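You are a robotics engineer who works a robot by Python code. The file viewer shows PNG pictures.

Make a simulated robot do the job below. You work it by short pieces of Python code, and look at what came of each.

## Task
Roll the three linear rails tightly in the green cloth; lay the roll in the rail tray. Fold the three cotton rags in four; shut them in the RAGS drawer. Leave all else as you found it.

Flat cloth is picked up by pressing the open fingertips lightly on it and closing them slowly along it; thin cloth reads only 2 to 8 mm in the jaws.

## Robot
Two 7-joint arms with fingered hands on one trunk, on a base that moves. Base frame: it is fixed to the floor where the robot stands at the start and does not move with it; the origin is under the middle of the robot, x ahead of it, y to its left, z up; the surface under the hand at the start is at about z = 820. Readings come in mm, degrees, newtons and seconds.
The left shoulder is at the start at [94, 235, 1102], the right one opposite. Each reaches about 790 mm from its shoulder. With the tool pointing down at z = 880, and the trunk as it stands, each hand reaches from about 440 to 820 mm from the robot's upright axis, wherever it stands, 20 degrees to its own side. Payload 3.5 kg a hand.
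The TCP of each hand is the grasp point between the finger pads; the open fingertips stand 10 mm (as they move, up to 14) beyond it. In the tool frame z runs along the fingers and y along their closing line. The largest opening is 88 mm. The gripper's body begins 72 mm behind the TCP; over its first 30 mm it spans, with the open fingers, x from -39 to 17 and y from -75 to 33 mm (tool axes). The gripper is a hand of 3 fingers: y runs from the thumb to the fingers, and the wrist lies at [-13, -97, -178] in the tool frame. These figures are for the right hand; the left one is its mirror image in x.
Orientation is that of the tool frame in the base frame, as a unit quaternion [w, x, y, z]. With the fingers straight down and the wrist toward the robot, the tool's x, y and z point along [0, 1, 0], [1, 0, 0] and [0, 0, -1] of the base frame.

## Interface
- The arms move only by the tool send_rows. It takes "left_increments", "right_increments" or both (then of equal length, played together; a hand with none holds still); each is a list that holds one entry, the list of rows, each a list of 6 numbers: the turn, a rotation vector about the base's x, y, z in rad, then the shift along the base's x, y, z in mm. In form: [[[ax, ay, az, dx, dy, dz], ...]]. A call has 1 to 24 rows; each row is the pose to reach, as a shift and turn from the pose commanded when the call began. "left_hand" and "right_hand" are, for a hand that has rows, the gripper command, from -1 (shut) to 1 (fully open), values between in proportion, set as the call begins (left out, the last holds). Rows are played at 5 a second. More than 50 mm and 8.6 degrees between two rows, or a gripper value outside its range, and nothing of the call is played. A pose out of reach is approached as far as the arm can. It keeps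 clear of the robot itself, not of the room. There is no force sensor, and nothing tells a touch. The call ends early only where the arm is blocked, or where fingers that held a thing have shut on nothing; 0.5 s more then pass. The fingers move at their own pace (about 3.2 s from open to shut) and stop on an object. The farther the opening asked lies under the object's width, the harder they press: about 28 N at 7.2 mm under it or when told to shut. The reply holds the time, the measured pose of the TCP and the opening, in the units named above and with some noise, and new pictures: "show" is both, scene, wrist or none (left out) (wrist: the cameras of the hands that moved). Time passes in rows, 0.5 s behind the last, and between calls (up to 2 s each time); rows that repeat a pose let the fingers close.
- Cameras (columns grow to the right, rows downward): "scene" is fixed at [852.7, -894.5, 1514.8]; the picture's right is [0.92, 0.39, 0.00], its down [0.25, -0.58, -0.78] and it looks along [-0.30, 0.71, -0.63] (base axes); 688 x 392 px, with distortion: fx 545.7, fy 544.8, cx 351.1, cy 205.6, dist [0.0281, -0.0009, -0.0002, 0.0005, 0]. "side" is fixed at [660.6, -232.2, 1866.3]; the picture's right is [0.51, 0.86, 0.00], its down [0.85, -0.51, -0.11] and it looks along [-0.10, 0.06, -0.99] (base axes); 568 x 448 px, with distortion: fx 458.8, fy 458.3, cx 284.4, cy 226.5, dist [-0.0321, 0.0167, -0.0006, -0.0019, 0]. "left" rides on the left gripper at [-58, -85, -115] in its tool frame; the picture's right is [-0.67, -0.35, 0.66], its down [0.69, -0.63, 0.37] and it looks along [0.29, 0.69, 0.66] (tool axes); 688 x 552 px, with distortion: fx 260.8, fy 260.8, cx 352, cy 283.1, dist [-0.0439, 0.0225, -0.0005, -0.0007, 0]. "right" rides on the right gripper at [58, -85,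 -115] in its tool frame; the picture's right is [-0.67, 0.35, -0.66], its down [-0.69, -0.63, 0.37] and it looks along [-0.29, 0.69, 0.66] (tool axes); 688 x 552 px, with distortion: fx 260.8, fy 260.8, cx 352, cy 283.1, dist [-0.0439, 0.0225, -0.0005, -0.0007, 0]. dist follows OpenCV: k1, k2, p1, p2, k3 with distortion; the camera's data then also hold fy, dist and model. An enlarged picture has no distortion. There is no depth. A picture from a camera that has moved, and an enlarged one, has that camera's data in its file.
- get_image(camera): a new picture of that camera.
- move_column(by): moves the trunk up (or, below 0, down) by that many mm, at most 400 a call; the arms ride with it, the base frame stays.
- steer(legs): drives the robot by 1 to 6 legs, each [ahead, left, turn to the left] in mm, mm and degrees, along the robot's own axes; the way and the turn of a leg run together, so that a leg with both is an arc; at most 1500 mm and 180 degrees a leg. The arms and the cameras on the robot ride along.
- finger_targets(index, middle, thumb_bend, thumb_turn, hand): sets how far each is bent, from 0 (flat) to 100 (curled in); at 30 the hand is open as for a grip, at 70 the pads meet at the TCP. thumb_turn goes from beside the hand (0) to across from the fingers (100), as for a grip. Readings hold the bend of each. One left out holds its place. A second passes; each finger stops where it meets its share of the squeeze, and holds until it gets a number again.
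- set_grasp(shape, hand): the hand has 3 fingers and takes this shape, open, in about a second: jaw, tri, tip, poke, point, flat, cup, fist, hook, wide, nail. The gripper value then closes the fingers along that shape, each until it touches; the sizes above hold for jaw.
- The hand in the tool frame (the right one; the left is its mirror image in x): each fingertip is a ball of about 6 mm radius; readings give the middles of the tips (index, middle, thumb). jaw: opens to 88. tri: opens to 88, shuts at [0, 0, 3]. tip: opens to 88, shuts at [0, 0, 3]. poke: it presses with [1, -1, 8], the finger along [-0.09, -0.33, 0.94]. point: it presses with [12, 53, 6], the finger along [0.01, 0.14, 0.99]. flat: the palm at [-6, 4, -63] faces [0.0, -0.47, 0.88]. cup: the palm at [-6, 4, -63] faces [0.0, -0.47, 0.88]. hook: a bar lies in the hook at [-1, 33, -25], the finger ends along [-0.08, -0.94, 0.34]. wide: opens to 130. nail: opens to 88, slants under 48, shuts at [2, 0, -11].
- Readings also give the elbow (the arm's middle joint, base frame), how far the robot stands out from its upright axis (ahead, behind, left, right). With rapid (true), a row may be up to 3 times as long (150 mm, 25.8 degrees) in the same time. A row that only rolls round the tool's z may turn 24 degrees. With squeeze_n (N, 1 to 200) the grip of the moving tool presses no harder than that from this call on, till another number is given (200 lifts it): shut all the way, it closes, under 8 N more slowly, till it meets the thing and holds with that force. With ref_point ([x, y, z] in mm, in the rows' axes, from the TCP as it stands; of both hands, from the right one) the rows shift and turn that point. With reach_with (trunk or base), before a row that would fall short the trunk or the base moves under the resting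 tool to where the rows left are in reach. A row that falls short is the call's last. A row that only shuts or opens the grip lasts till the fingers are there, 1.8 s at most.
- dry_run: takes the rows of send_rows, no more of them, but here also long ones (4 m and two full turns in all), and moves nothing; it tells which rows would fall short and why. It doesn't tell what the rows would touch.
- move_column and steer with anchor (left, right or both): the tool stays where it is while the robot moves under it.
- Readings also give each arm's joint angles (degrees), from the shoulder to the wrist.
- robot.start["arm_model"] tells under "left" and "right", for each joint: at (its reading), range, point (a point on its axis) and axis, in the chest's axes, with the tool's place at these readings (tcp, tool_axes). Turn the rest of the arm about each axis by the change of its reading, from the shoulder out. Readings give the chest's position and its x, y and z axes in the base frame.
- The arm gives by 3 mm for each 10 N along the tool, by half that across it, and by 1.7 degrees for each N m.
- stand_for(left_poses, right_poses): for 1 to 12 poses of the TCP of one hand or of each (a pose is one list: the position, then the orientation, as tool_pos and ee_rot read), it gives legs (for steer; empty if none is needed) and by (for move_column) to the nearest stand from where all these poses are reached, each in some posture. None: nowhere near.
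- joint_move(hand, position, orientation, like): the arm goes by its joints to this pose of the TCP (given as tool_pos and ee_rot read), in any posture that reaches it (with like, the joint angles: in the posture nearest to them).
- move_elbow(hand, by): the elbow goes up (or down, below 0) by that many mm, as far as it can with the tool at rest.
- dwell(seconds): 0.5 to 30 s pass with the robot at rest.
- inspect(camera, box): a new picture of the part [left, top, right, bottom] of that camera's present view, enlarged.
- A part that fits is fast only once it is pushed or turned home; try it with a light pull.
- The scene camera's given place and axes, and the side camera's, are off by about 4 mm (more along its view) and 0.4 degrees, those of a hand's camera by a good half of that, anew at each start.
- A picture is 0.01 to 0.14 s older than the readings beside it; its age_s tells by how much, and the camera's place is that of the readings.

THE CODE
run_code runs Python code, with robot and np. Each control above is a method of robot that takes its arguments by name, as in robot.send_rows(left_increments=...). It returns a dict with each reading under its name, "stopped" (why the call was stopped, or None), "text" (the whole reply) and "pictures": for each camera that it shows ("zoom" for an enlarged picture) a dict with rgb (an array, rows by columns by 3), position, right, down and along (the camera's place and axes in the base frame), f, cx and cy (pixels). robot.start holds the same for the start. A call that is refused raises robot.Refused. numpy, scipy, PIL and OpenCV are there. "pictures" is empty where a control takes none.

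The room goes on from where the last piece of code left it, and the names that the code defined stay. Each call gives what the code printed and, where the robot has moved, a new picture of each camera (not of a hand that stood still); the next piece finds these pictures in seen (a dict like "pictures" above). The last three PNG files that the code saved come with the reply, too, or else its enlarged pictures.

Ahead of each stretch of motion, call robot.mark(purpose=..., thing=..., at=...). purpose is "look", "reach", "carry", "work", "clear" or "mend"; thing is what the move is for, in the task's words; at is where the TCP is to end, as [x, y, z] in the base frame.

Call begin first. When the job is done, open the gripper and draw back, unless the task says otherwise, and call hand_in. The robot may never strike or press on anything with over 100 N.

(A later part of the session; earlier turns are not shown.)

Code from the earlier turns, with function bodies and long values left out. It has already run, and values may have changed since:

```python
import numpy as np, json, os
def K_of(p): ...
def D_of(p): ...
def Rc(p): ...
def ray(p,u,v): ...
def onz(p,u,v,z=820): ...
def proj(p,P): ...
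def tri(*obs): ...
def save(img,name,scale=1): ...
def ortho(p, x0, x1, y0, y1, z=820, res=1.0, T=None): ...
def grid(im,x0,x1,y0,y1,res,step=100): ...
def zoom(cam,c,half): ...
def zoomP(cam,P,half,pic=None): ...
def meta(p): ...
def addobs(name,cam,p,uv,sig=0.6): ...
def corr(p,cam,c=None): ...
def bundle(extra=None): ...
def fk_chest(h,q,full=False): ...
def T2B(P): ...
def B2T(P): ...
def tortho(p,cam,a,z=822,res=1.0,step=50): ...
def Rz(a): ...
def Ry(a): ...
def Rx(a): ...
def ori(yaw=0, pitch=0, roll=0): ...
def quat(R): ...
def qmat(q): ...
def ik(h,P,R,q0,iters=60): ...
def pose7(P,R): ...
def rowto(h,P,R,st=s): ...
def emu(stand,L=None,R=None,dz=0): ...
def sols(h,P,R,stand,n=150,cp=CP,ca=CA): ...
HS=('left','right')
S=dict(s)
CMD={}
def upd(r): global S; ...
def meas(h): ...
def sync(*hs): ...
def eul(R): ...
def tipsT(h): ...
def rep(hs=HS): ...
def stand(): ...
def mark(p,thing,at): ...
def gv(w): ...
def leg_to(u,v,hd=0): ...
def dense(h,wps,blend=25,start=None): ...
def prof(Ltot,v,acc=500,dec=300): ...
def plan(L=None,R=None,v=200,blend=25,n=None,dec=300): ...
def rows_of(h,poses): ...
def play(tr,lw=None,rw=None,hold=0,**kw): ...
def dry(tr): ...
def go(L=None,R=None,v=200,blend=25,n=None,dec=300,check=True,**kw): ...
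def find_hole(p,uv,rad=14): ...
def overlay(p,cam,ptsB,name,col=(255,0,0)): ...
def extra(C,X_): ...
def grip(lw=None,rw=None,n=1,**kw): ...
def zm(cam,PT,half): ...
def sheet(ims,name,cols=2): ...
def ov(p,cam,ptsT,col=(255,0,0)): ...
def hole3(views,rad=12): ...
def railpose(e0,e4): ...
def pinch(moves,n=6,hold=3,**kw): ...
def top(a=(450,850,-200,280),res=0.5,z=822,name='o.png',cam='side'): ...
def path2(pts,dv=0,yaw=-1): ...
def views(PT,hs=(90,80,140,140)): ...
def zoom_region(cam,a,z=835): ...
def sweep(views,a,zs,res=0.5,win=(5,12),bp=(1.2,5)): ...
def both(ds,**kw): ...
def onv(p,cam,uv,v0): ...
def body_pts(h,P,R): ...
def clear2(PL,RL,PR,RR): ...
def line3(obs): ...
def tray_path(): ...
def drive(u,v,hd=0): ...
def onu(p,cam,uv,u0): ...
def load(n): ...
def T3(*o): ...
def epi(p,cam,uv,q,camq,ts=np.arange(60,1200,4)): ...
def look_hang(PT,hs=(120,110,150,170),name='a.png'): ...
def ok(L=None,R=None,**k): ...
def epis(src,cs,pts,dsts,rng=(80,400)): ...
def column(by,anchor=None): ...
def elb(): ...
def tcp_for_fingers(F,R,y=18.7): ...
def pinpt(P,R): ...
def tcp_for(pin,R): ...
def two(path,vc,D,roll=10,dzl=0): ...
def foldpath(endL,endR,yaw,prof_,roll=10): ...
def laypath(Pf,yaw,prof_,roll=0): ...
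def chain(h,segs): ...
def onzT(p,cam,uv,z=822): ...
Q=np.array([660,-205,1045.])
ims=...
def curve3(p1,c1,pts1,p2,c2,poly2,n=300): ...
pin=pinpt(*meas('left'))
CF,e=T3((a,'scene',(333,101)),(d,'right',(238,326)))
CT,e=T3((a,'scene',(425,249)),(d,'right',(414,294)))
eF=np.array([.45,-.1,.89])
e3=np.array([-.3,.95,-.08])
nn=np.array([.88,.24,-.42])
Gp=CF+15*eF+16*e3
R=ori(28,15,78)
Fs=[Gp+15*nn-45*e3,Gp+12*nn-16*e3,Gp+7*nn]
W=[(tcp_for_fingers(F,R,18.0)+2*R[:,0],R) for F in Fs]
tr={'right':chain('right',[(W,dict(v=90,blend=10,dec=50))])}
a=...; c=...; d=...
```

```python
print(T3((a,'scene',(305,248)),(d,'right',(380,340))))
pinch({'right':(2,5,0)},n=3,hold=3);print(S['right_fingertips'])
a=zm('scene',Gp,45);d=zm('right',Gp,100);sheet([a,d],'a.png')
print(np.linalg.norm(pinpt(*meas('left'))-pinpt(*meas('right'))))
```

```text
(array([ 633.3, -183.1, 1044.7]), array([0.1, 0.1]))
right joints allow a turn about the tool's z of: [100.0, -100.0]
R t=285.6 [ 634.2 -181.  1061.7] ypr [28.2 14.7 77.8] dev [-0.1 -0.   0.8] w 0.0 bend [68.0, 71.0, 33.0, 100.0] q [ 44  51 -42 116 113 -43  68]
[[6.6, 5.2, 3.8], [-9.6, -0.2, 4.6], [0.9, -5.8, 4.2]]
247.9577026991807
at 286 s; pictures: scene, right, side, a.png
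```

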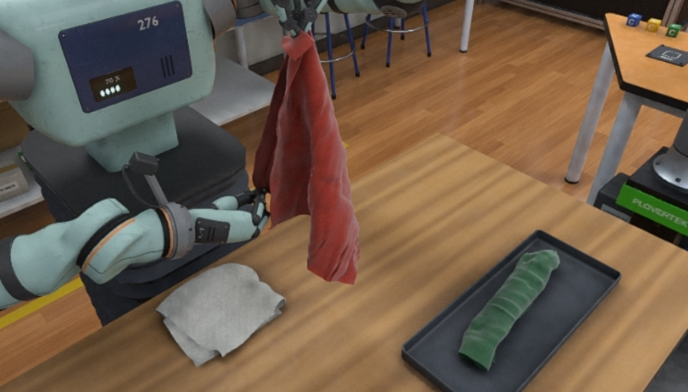

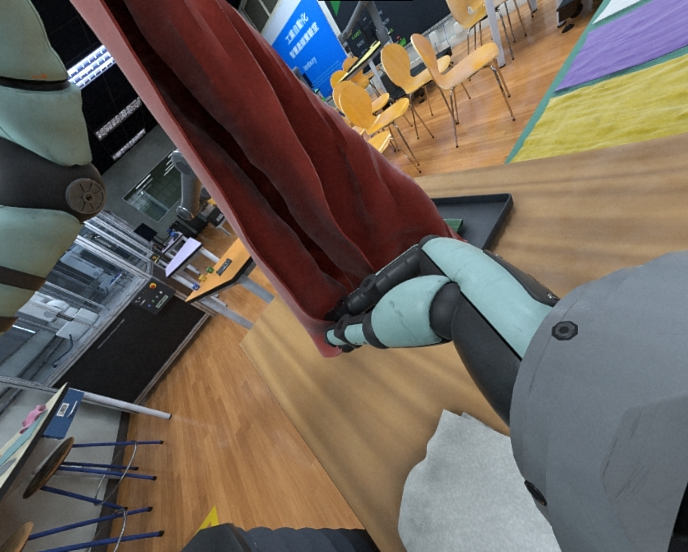

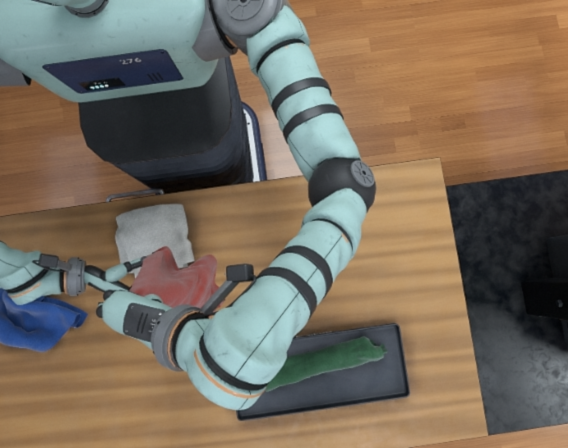

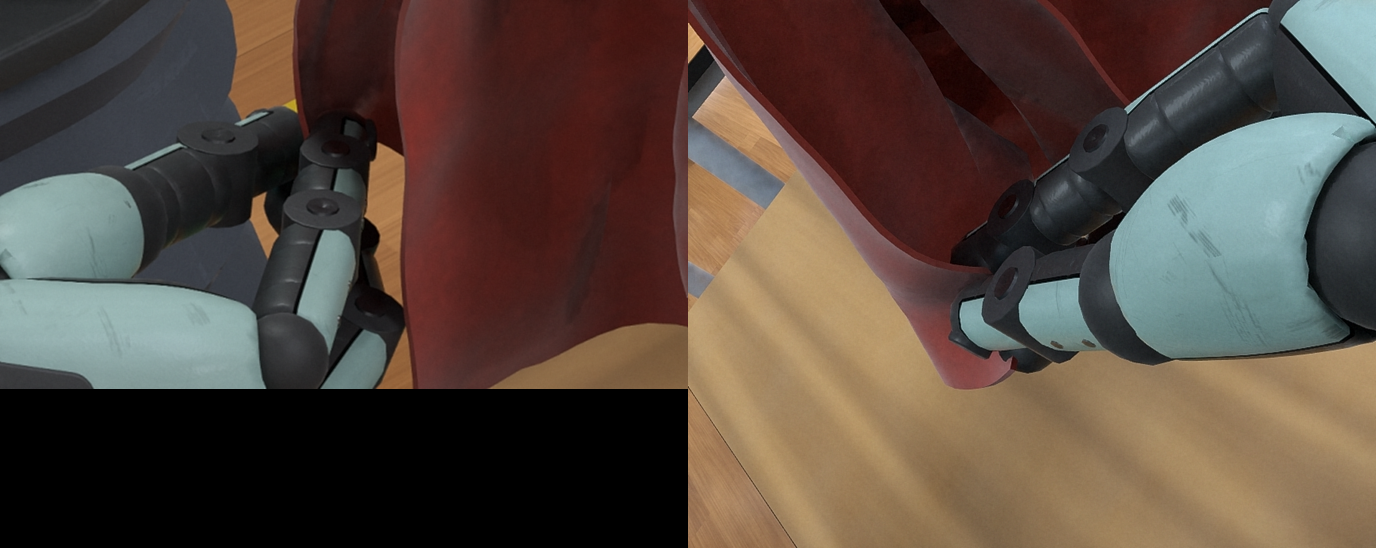

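```python
RL=ori(-20,0,0);RR=ori(0,0,10)
tr=plan(L=[(tcp_for((770,135,1165),RL),RL)],R=[(np.array([700,-150,1130.]),ori(15,8,45)),(tcp_for((770,-112,1175),RR),RR)],n=20)
print([round(np.linalg.norm(pinpt(*l)-pinpt(*r))) for l,r in zip(tr['left'],tr['right'])])
print([round(clear2(*l,*r)) for l,r in zip(tr['left'],tr['right'])])
if dry(tr):
    mark('work','red cotton rag (spread by two corners)',tr['right'][-1][0])
    play(tr);elb();print(S['left_fingertips'],S['right_fingertips'])
    a,c,b,d=look_hang(np.array([770,10,1040.]),(170,130,230,230))
```

```text
[244, 236, 224, 211, 200, 190, 183, 178, 175, 176, 180, 185, 192, 200, 210, 222, 232, 240, 245, 247]
[199, 195, 189, 182, 177, 168, 160, 154, 151, 150, 152, 155, 160, 166, 171, 160, 153, 147, 144, 142]
dry(20 rows): every row is in reach
left joints allow a turn about the tool's z of: [70.0, -130.0]
right joints allow a turn about the tool's z of: [60.0, -120.0]
L t=292.1 [ 773.1  135.7 1168.8] ypr [-19.8   0.2   0.1] dev [-0.2  1.9  0.8] w 0.0 bend [73.0, 71.0, 70.0, 100.0] q [ 70  80 -39  98 114 -90  43]
R t=292.1 [ 774.  -109.5 1178.2] ypr [-0.1 -0.   9.6] dev [0.5 3.  0.2] w 0.0 bend [71.0, 75.0, 70.0, 100.0] q [109  31 -71  85 101 -96 111]
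elbows [[452.0, 314.0, 1245.0], [586.0, -425.0, 1315.0]]
[[-6.1, -3.2, 1.2], [9.7, 2.7, 4.3], [4.2, -2.5, 1.8]] [[5.0, -0.3, 1.6], [-7.6, -9.6, -0.8], [-1.4, 12.2, -1.9]]
at 292 s; pictures: scene, right, left, side, a.png
```

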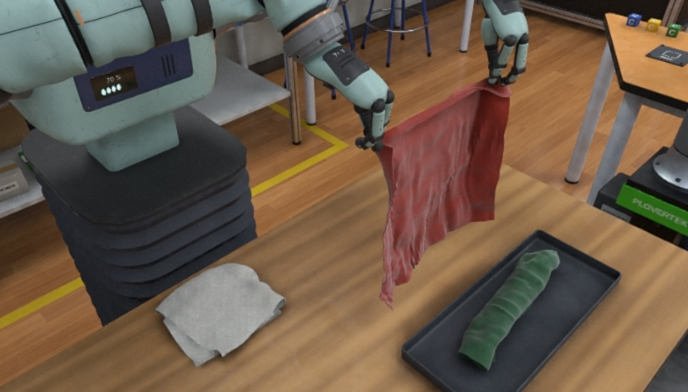

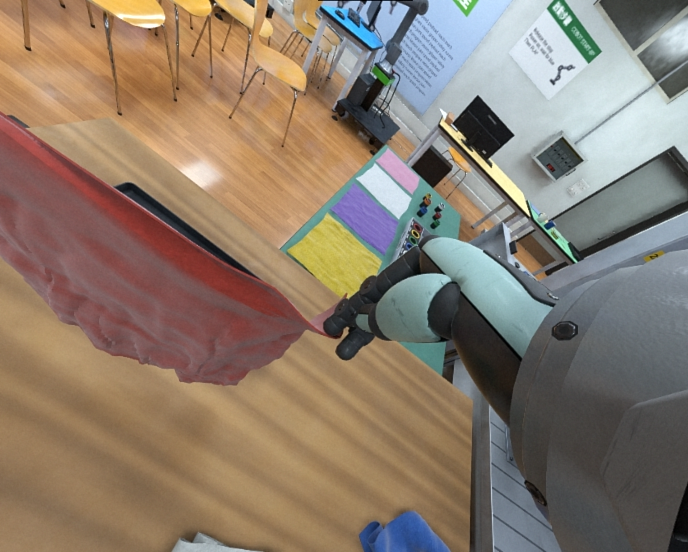

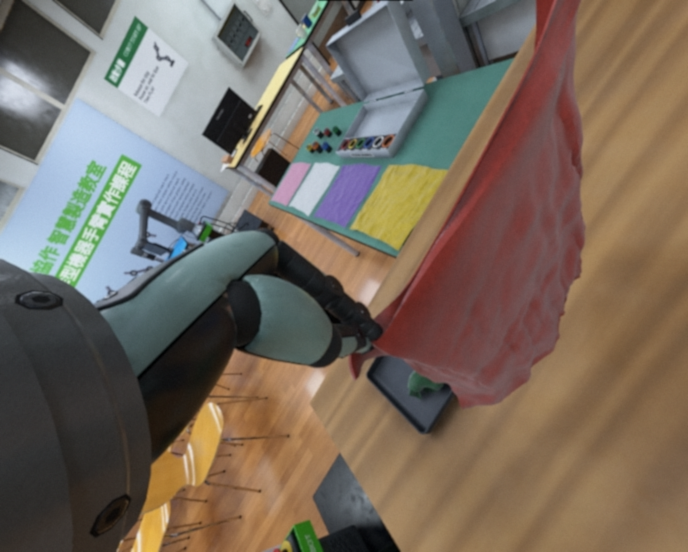

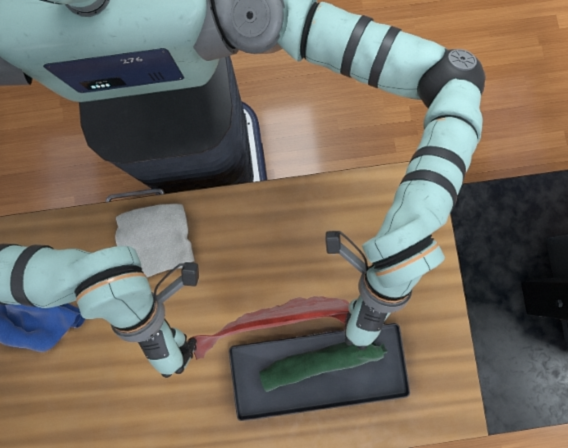

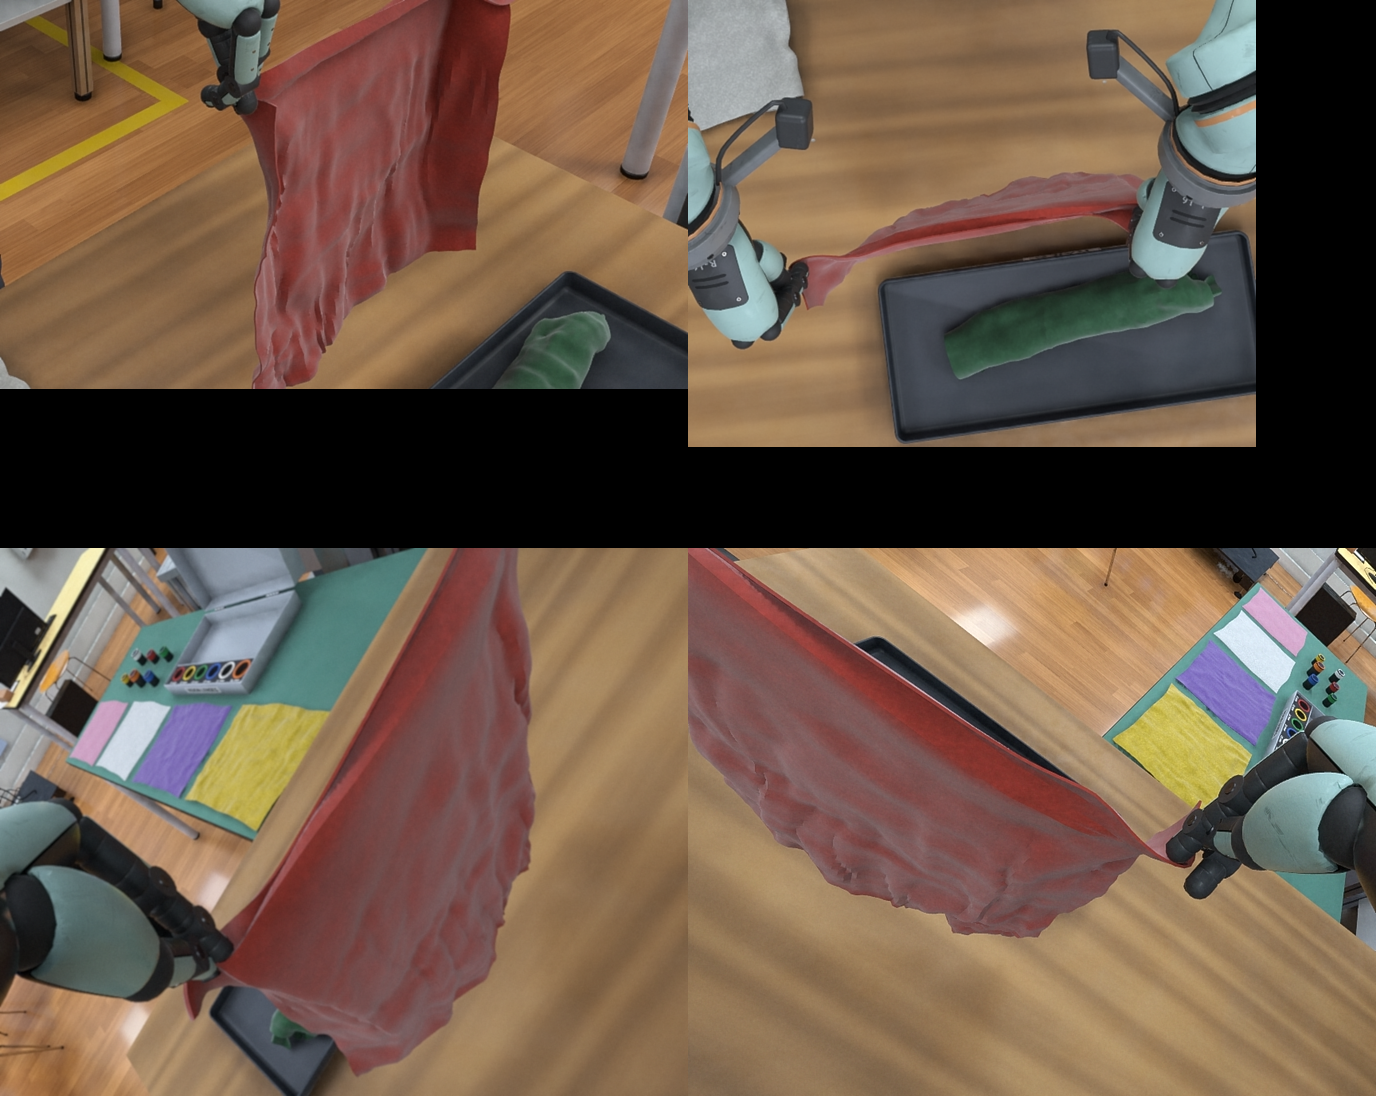

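```python
PL=meas('left')[0];PR=meas('right')[0]
a=zm('scene',PR+[0,10,0],45);a2=zm('scene',PL+[0,-10,-10],45);d=zm('right',PR,80);b=zm('left',PL,90);c=zm('side',PR+[0,20,0],35);a3=robot.inspect(camera='scene',box=[340,195,540,315])['pictures']['zoom']
sheet([a,a2,d,b,c,a3],'a.png');print(S['right_fingertips'])
```

```text
[[5.0, -0.3, 1.6], [-7.6, -9.6, -0.8], [-1.4, 12.2, -1.9]]
at 293 s; pictures: a.png
```

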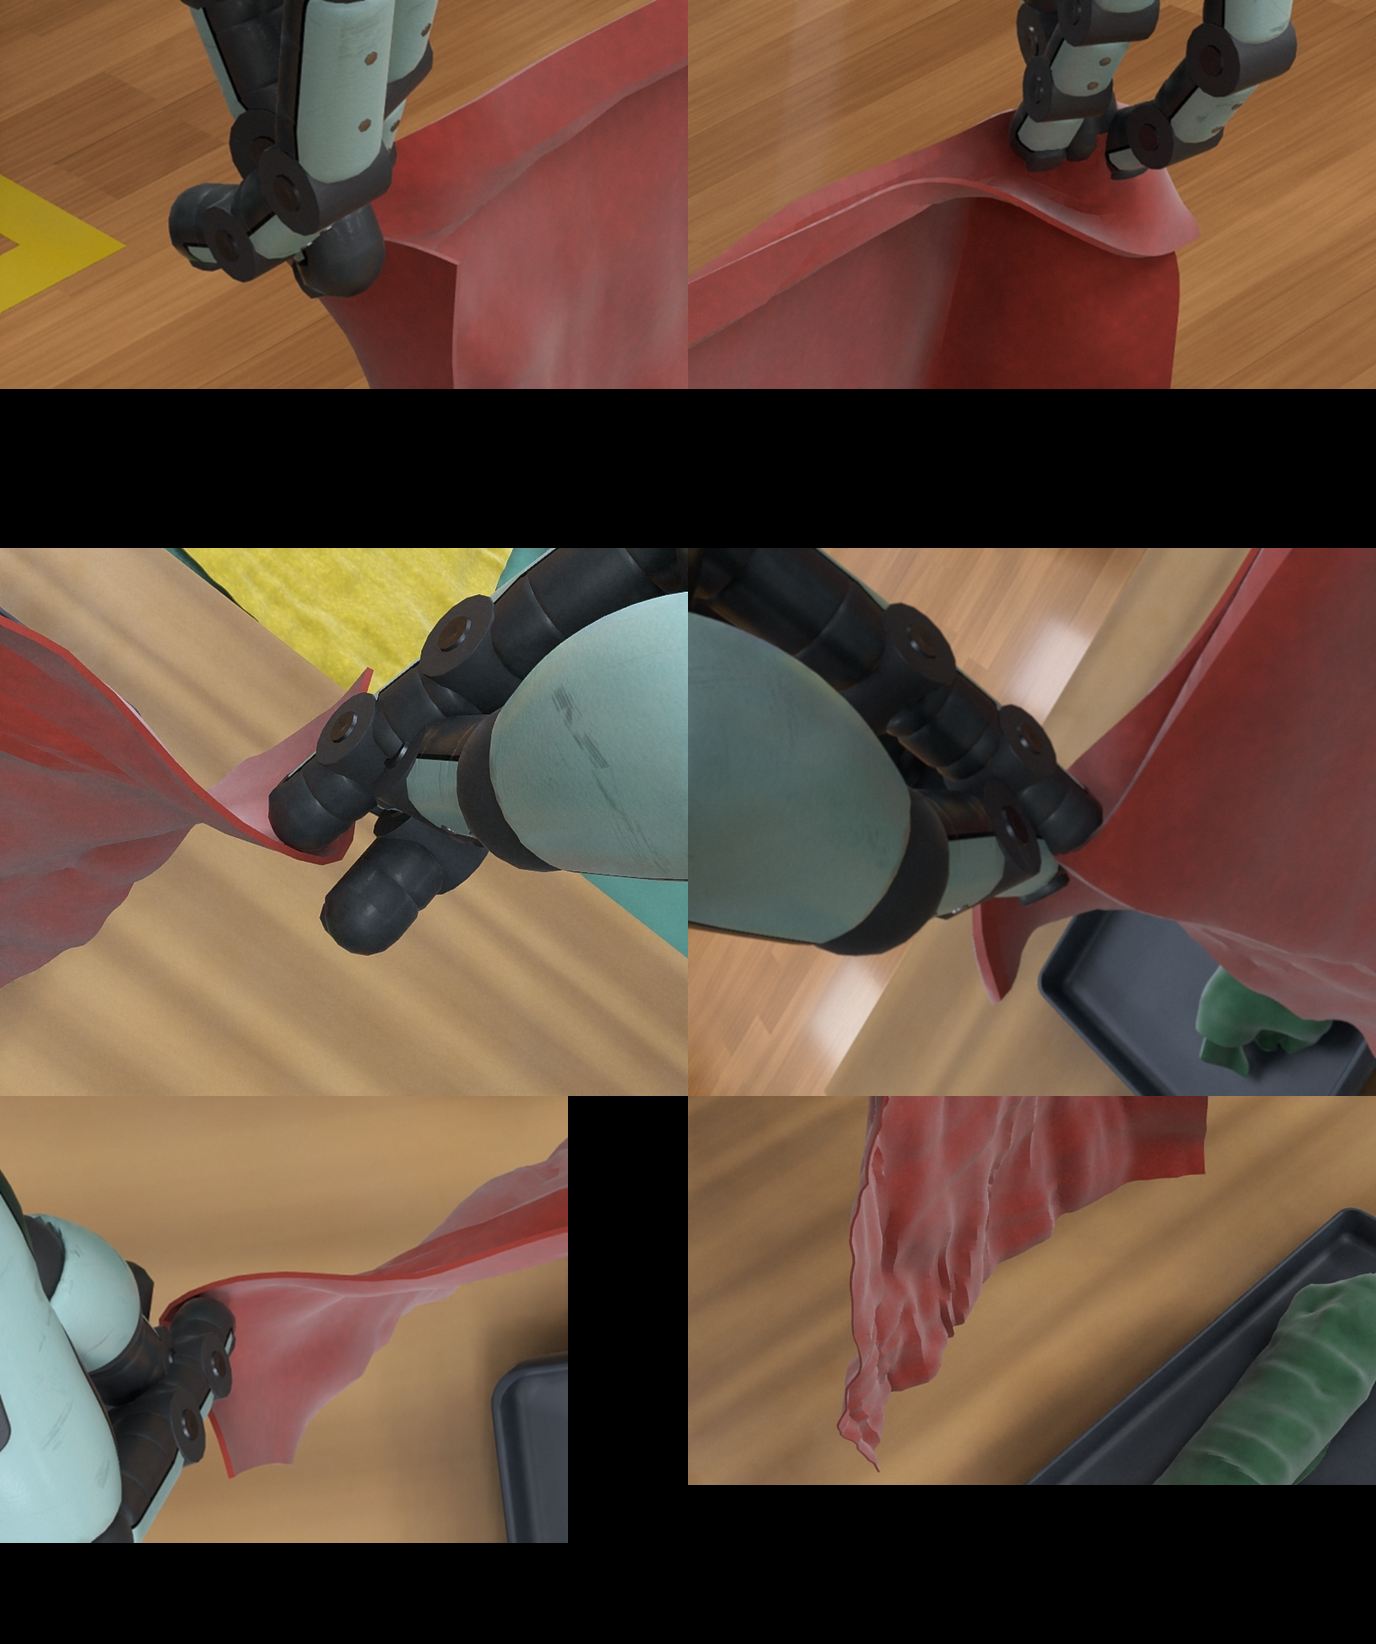

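```python
sync('left','right')
def two2(path,vL,vR,offL,yawL=-20,pL=0.0):
    L=[];R=[]
    for (u,z,p) in path:
        RL=ori(yawL,p*pL,0);RR=ori(0,p,10)
        L.append((tcp_for((u+offL[0],vL,z+offL[1]),RL),RL));R.append((tcp_for((u,vR,z),RR),RR))
    return L,R
L1,R1=two2([(785,1150,0)],142,-97,(0,-18))
L2,R2=two2([(735,1110,2),(672,1054,6),(612,992,12),(560,945,16)],142,-97,(12,-15),pL=0.5)
keep=dict(CMD);tr1=plan(L1,R1,v=80,n=4);CMD['left']=L1[-1];CMD['right']=R1[-1];tr2=plan(L2,R2,v=110,dec=150);CMD.update(keep)
tr={h:tr1[h]+tr2[h] for h in HS}
print([round(np.linalg.norm(pinpt(*l)-pinpt(*r))) for l,r in zip(tr['left'],tr['right'])],[round(clear2(*l,*r)) for l,r in zip(tr['left'],tr['right'])][::4])
print(ok(L=[(np.array([735,145,836.]),ori(-30,5,0))],R=[(np.array([765,-97,842.]),ori(0,36,10))]))
if dry(tr):
    mark('work','red cotton rag (lay the lower half)',tr['right'][-1][0])
    play(tr);elb();print(S['left_fingertips'],S['right_fingertips'])
    t=top((520,860,-180,220),res=0.5,name=None);a=zm('scene',np.array([680,30,860.]),120)
    sheet([t,a],'a.png')
```

```text
[245, 242, 240, 240, 240, 240, 240, 240, 240, 240, 240, 240, 240, 240, 240, 240, 240, 240, 240, 240, 240] [139, 135, 135, 134, 133, 132]
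True
dry(21 rows): every row is in reach
left joints allow a turn about the tool's z of: [280.0, -70.0]
right joints allow a turn about the tool's z of: [50.0, -70.0]
L t=297.9 [575.1 140.8 933.2] ypr [-20.4   7.8  -0.1] dev [-0.6  0.2  0.7] w 0.0 bend [73.0, 71.0, 70.0, 100.0] q [ 23 102 -42 138  70 -47  56]
R t=297.9 [563.4 -98.9 947.6] ypr [ 0.1 15.8 10.3] dev [-0.8 -1.4  0.7] w 0.0 bend [72.0, 75.0, 70.0, 100.0] q [ 94  23 -88 118  88 -94 152]
elbows [[325.0, 355.0, 1253.0], [601.0, -409.0, 1214.0]]
[[-5.3, -4.6, 1.7], [9.9, 1.7, 4.4], [4.1, -3.9, 2.4]] [[5.0, -0.3, 1.6], [-7.6, -9.6, -0.8], [-1.4, 12.2, -1.9]]
at 298 s; pictures: scene, right, left, side, a.png
```

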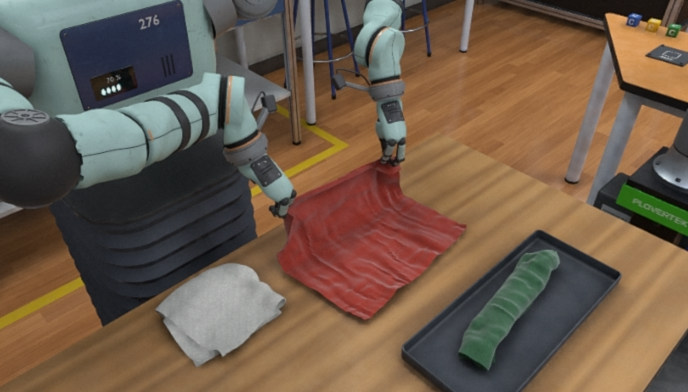

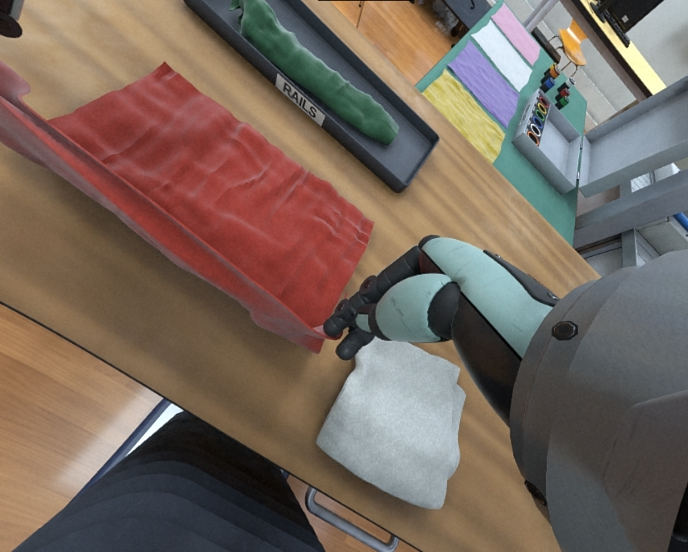

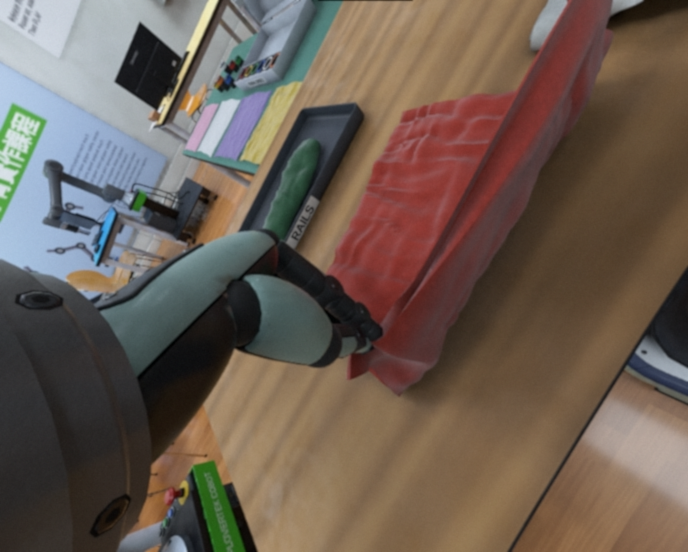

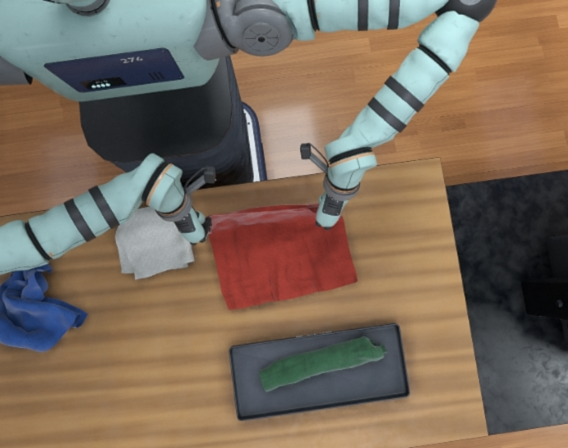

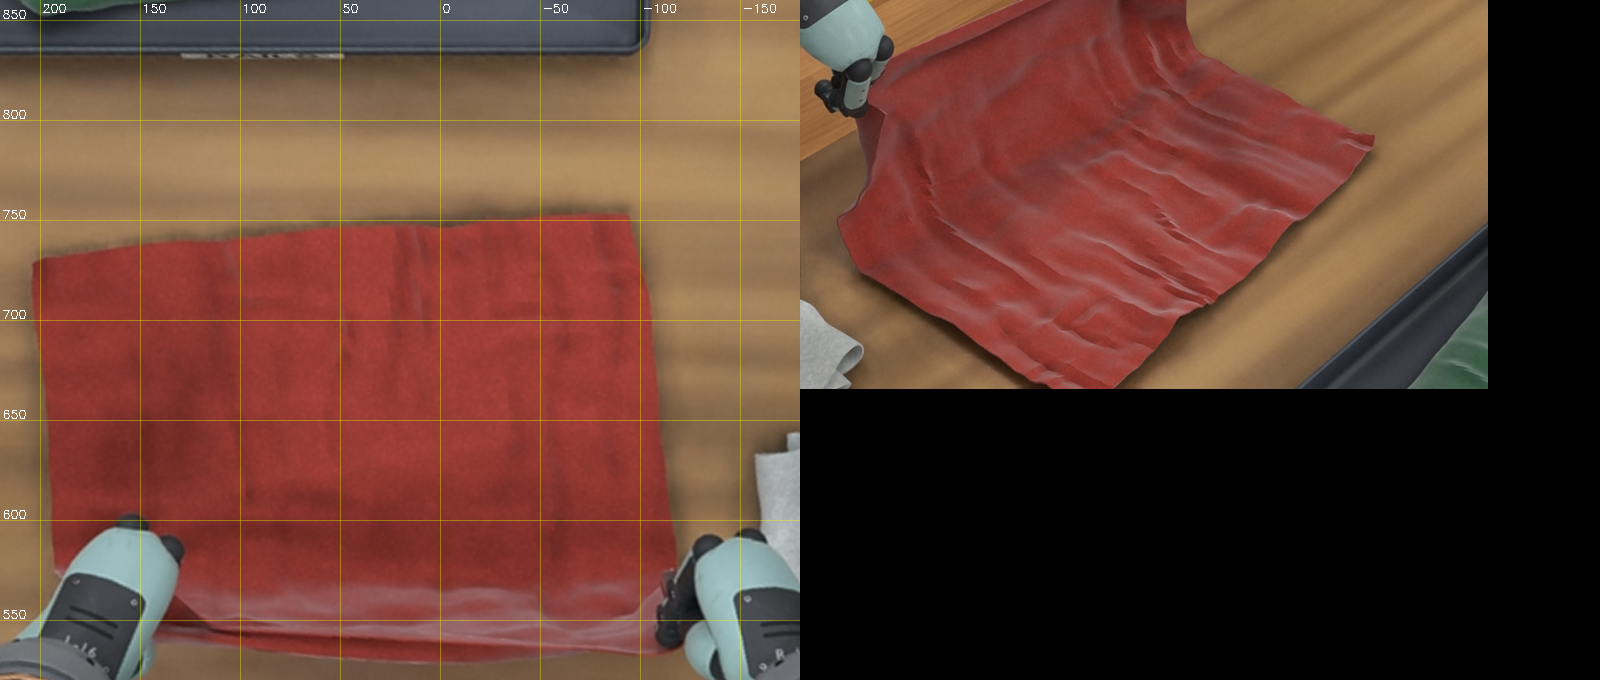

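```python
def foldpath2(endL,endR,prof_,oL,oR):
    sL=pinpt(*CMD['left']);sR=pinpt(*CMD['right']);eL0=np.array(eul(CMD['left'][1]));eR0=np.array(eul(CMD['right'][1]));L=[];R=[]
    for f,zl,zr in prof_:
        RL=ori(*(eL0+(np.array(oL)-eL0)*f));RR=ori(*(eR0+(np.array(oR)-eR0)*f))
        l=sL+(np.r_[endL,0]-sL)*f;r=sR+(np.r_[endR,0]-sR)*f;l[2]=zl;r[2]=zr
        L.append((tcp_for(l,RL),RL));R.append((tcp_for(r,RR),RR))
    return L,R
L,R=foldpath2((703,161),(744,-76),[(0.4,928,942),(0.75,892,902),(1.0,850,858)],(-32,6,0),(-20,28,12))
tr=plan(L,R,v=110,dec=150);print([round(np.linalg.norm(pinpt(*l)-pinpt(*r))) for l,r in zip(tr['left'],tr['right'])])
if dry(tr):
    mark('work','red cotton rag (first fold)',R[-1][0])
    play(tr);elb()
    t=top((540,840,-150,250),res=0.5,name=None);a=zm('scene',np.array([690,50,840.]),110)
    b=zm('left',CMD['left'][0],150);d=zm('right',CMD['right'][0],150)
    sheet([t,a,b,d],'a.png')
```

```text
[239, 239, 239, 239, 239, 240, 240, 240, 240, 240, 241, 241]
dry(12 rows): every row is in reach
left joints allow a turn about the tool's z of: [240.0, -100.0]
right joints allow a turn about the tool's z of: [30.0, -100.0]
L t=300.9 [706.1 158.9 852.3] ypr [-32.1   6.3  -0.3] dev [-0.1 -0.1 -0.3] w 0.0 bend [73.0, 71.0, 70.0, 100.0] q [ 34  74 -48 101  87 -50  14]
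R t=300.9 [746.8 -79.1 859.6] ypr [-19.8  28.   12.2] dev [-1.2 -1.   0.7] w 0.0 bend [72.0, 75.0, 70.0, 100.0] q [ 82  11 -82  61  93 -78 118]
elbows [[400.0, 332.0, 1130.0], [587.0, -368.0, 1133.0]]
at 301 s; pictures: scene, right, left, side, a.png
```

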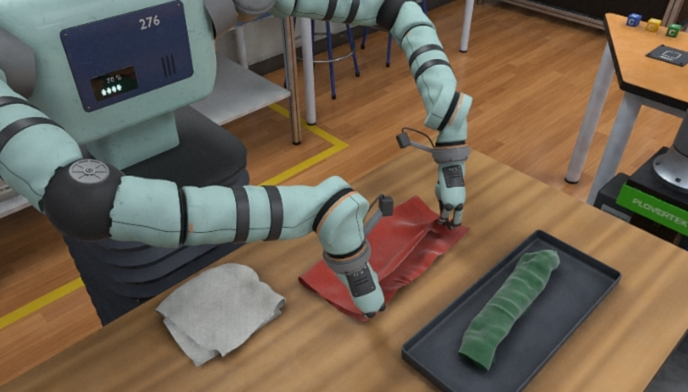

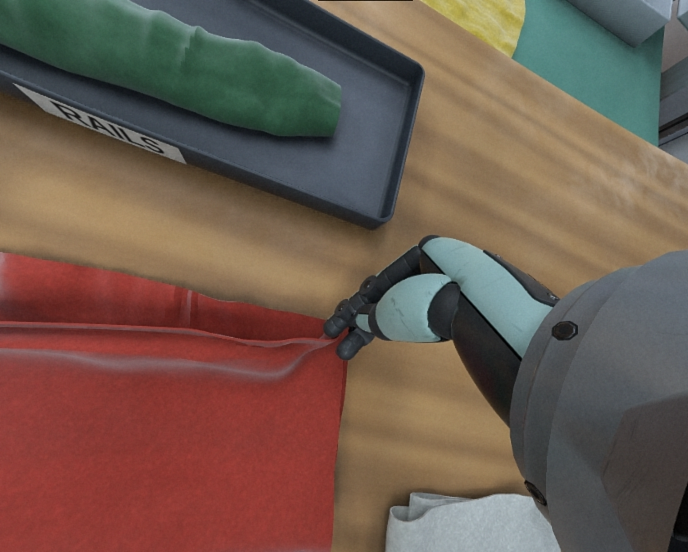

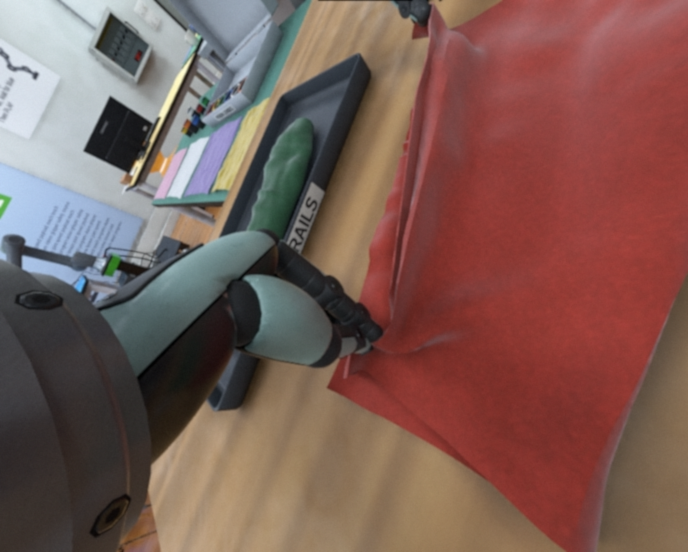

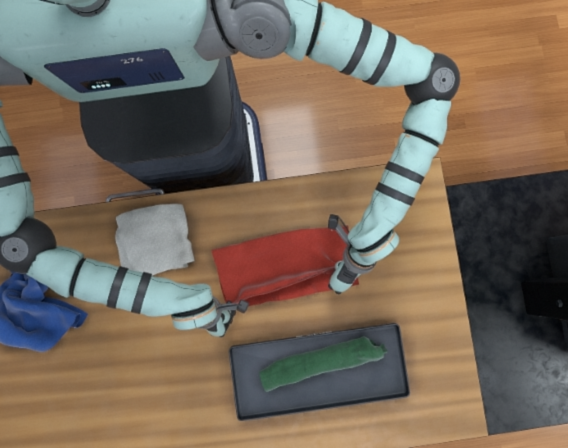

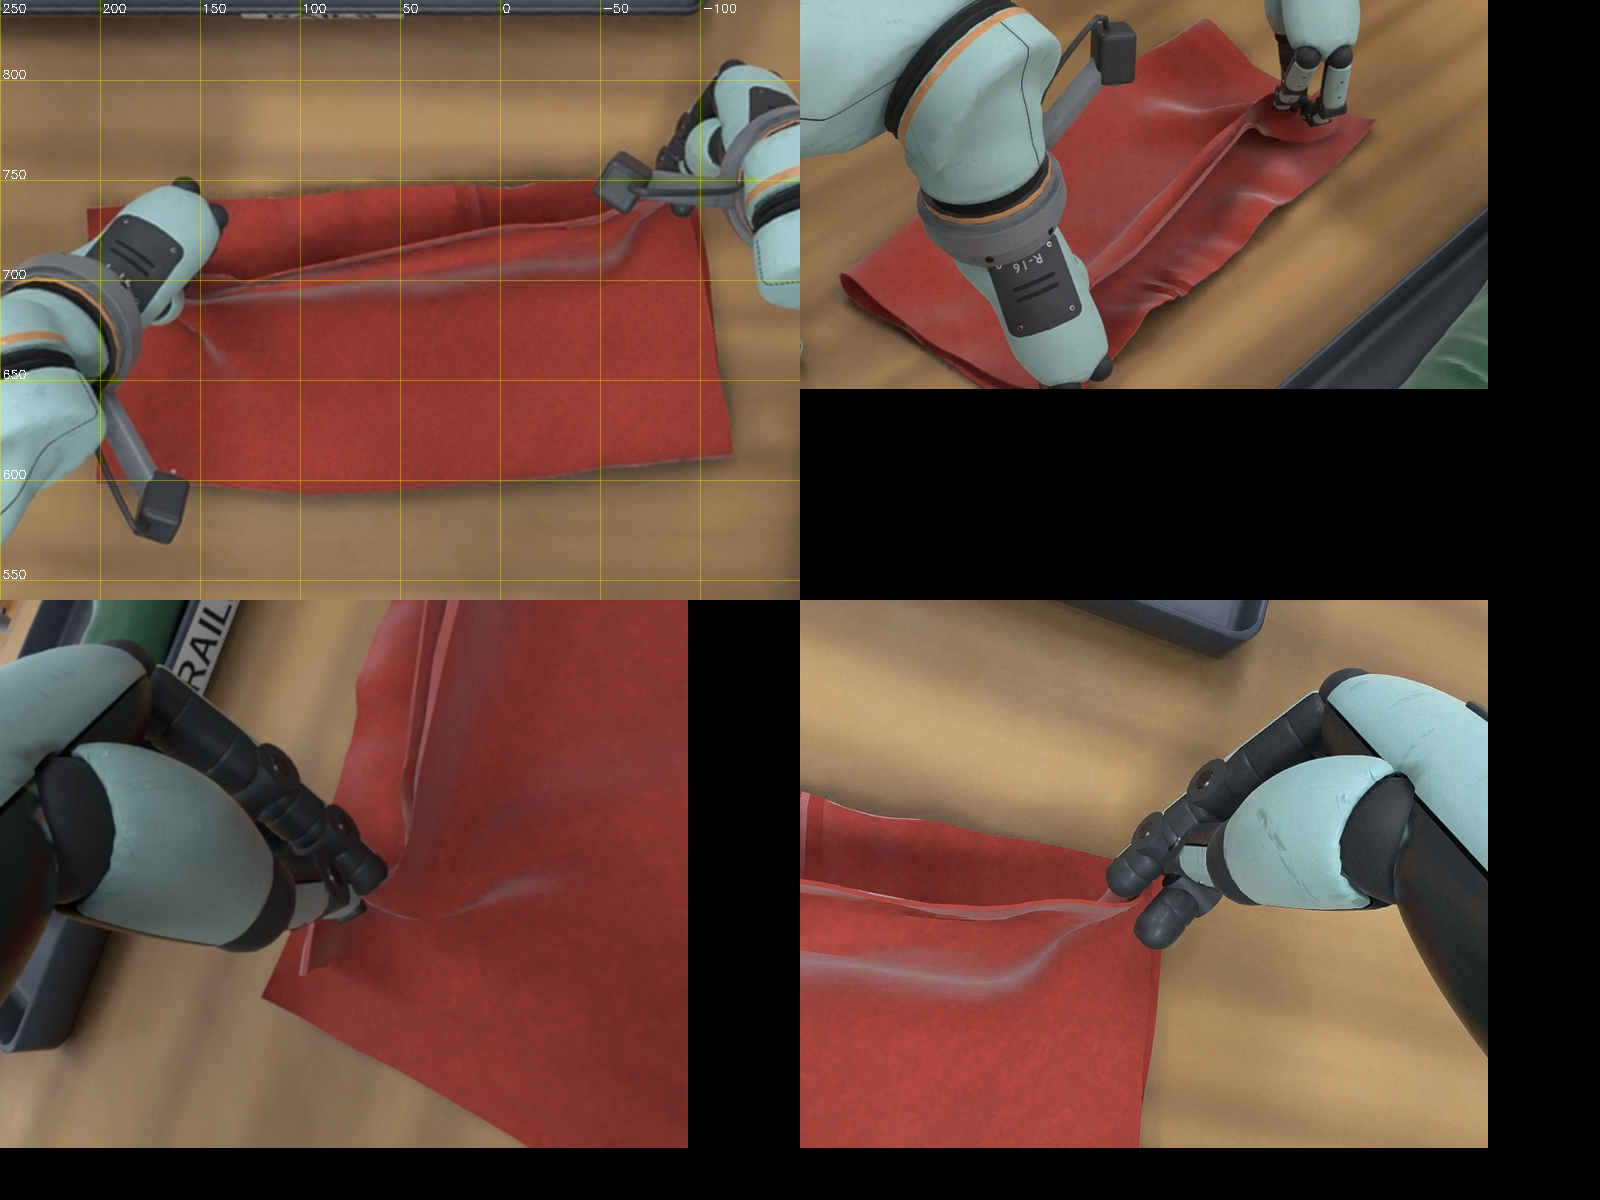

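```python
PL,RL=CMD['left'];PR,RR=CMD['right']
go([PL+[5,0,-9]],[PR+[5,1,-8]],v=50)
mark('clear','red cotton rag',PR+[25,-25,45])
grip(lw=34,rw=30,n=6);print(S['left_fingertips'],S['right_fingertips'])
PL=CMD['left'][0];PR=CMD['right'][0]
go([PL+[6,6,25],PL+[12,35,60]],[PR+[14,-8,14],PR+[22,-30,50]],v=90,blend=10);elb()
t=top((540,840,-150,250),res=0.5,name=None);a=zm('scene',np.array([690,50,840.]),110)
b=zm('left',np.array([700,150,830.]),150);d=zm('right',np.array([735,-60,830.]),150)
sheet([t,a,b,d],'a.png')
```

```text
dry(2 rows): every row is in reach
left joints allow a turn about the tool's z of: [240.0, -110.0]
right joints allow a turn about the tool's z of: [30.0, -100.0]
L t=301.7 [711.1 159.  843.6] ypr [-32.1   6.2  -0.3] dev [-0.1 -0.  -0. ] w 0.0 bend [73.0, 71.0, 70.0, 100.0] q [ 34  73 -48  99  87 -50  12]
R t=301.7 [751.8 -78.4 851.4] ypr [-19.8  28.   12.2] dev [-1.1 -1.3  0.5] w 0.0 bend [72.0, 75.0, 70.0, 100.0] q [ 81  10 -82  58  92 -76 116]
left joints allow a turn about the tool's z of: [240.0, -110.0]
right joints allow a turn about the tool's z of: [30.0, -100.0]
L t=305.3 [711.4 156.9 843.9] ypr [-32.1   6.3  -0.2] dev [ 0.2 -2.1  0.3] w 33.9 bend [54.0, 54.0, 55.0, 100.0] q [ 35  72 -48  99  86 -50  13]
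R t=305.3 [752.7 -80.1 851.9] ypr [-19.9  27.9  12.2] dev [-0.3 -3.   1. ] w 31.5 bend [56.0, 56.0, 55.0, 100.0] q [ 81  10 -82  58  92 -76 116]
[[-5.2, 23.3, 3.2], [9.0, 23.8, 2.4], [-0.3, -23.8, 2.5]] [[3.8, 20.6, 2.5], [-10.7, 21.2, 4.0], [0.4, -22.8, 2.1]]
dry(6 rows): every row is in reach
left joints allow a turn about the tool's z of: [110.0, -110.0]
right joints allow a turn about the tool's z of: [30.0, -100.0]
L t=306.9 [723.4 192.4 903.6] ypr [-32.1   6.2  -0.2] dev [ 0.2 -1.6 -0. ] w 33.9 bend [54.0, 54.0, 55.0, 100.0] q [ 38  79 -45  98 100 -55   6]
R t=306.9 [ 774.  -110.   901.2] ypr [-19.9  27.9  12.2] dev [-1.  -2.9  0.3] w 31.5 bend [56.0, 56.0, 55.0, 100.0] q [ 84  17 -79  63  97 -82 115]
elbows [[399.0, 338.0, 1160.0], [594.0, -393.0, 1155.0]]
at 307 s; pictures: scene, right, left, side, a.png
```

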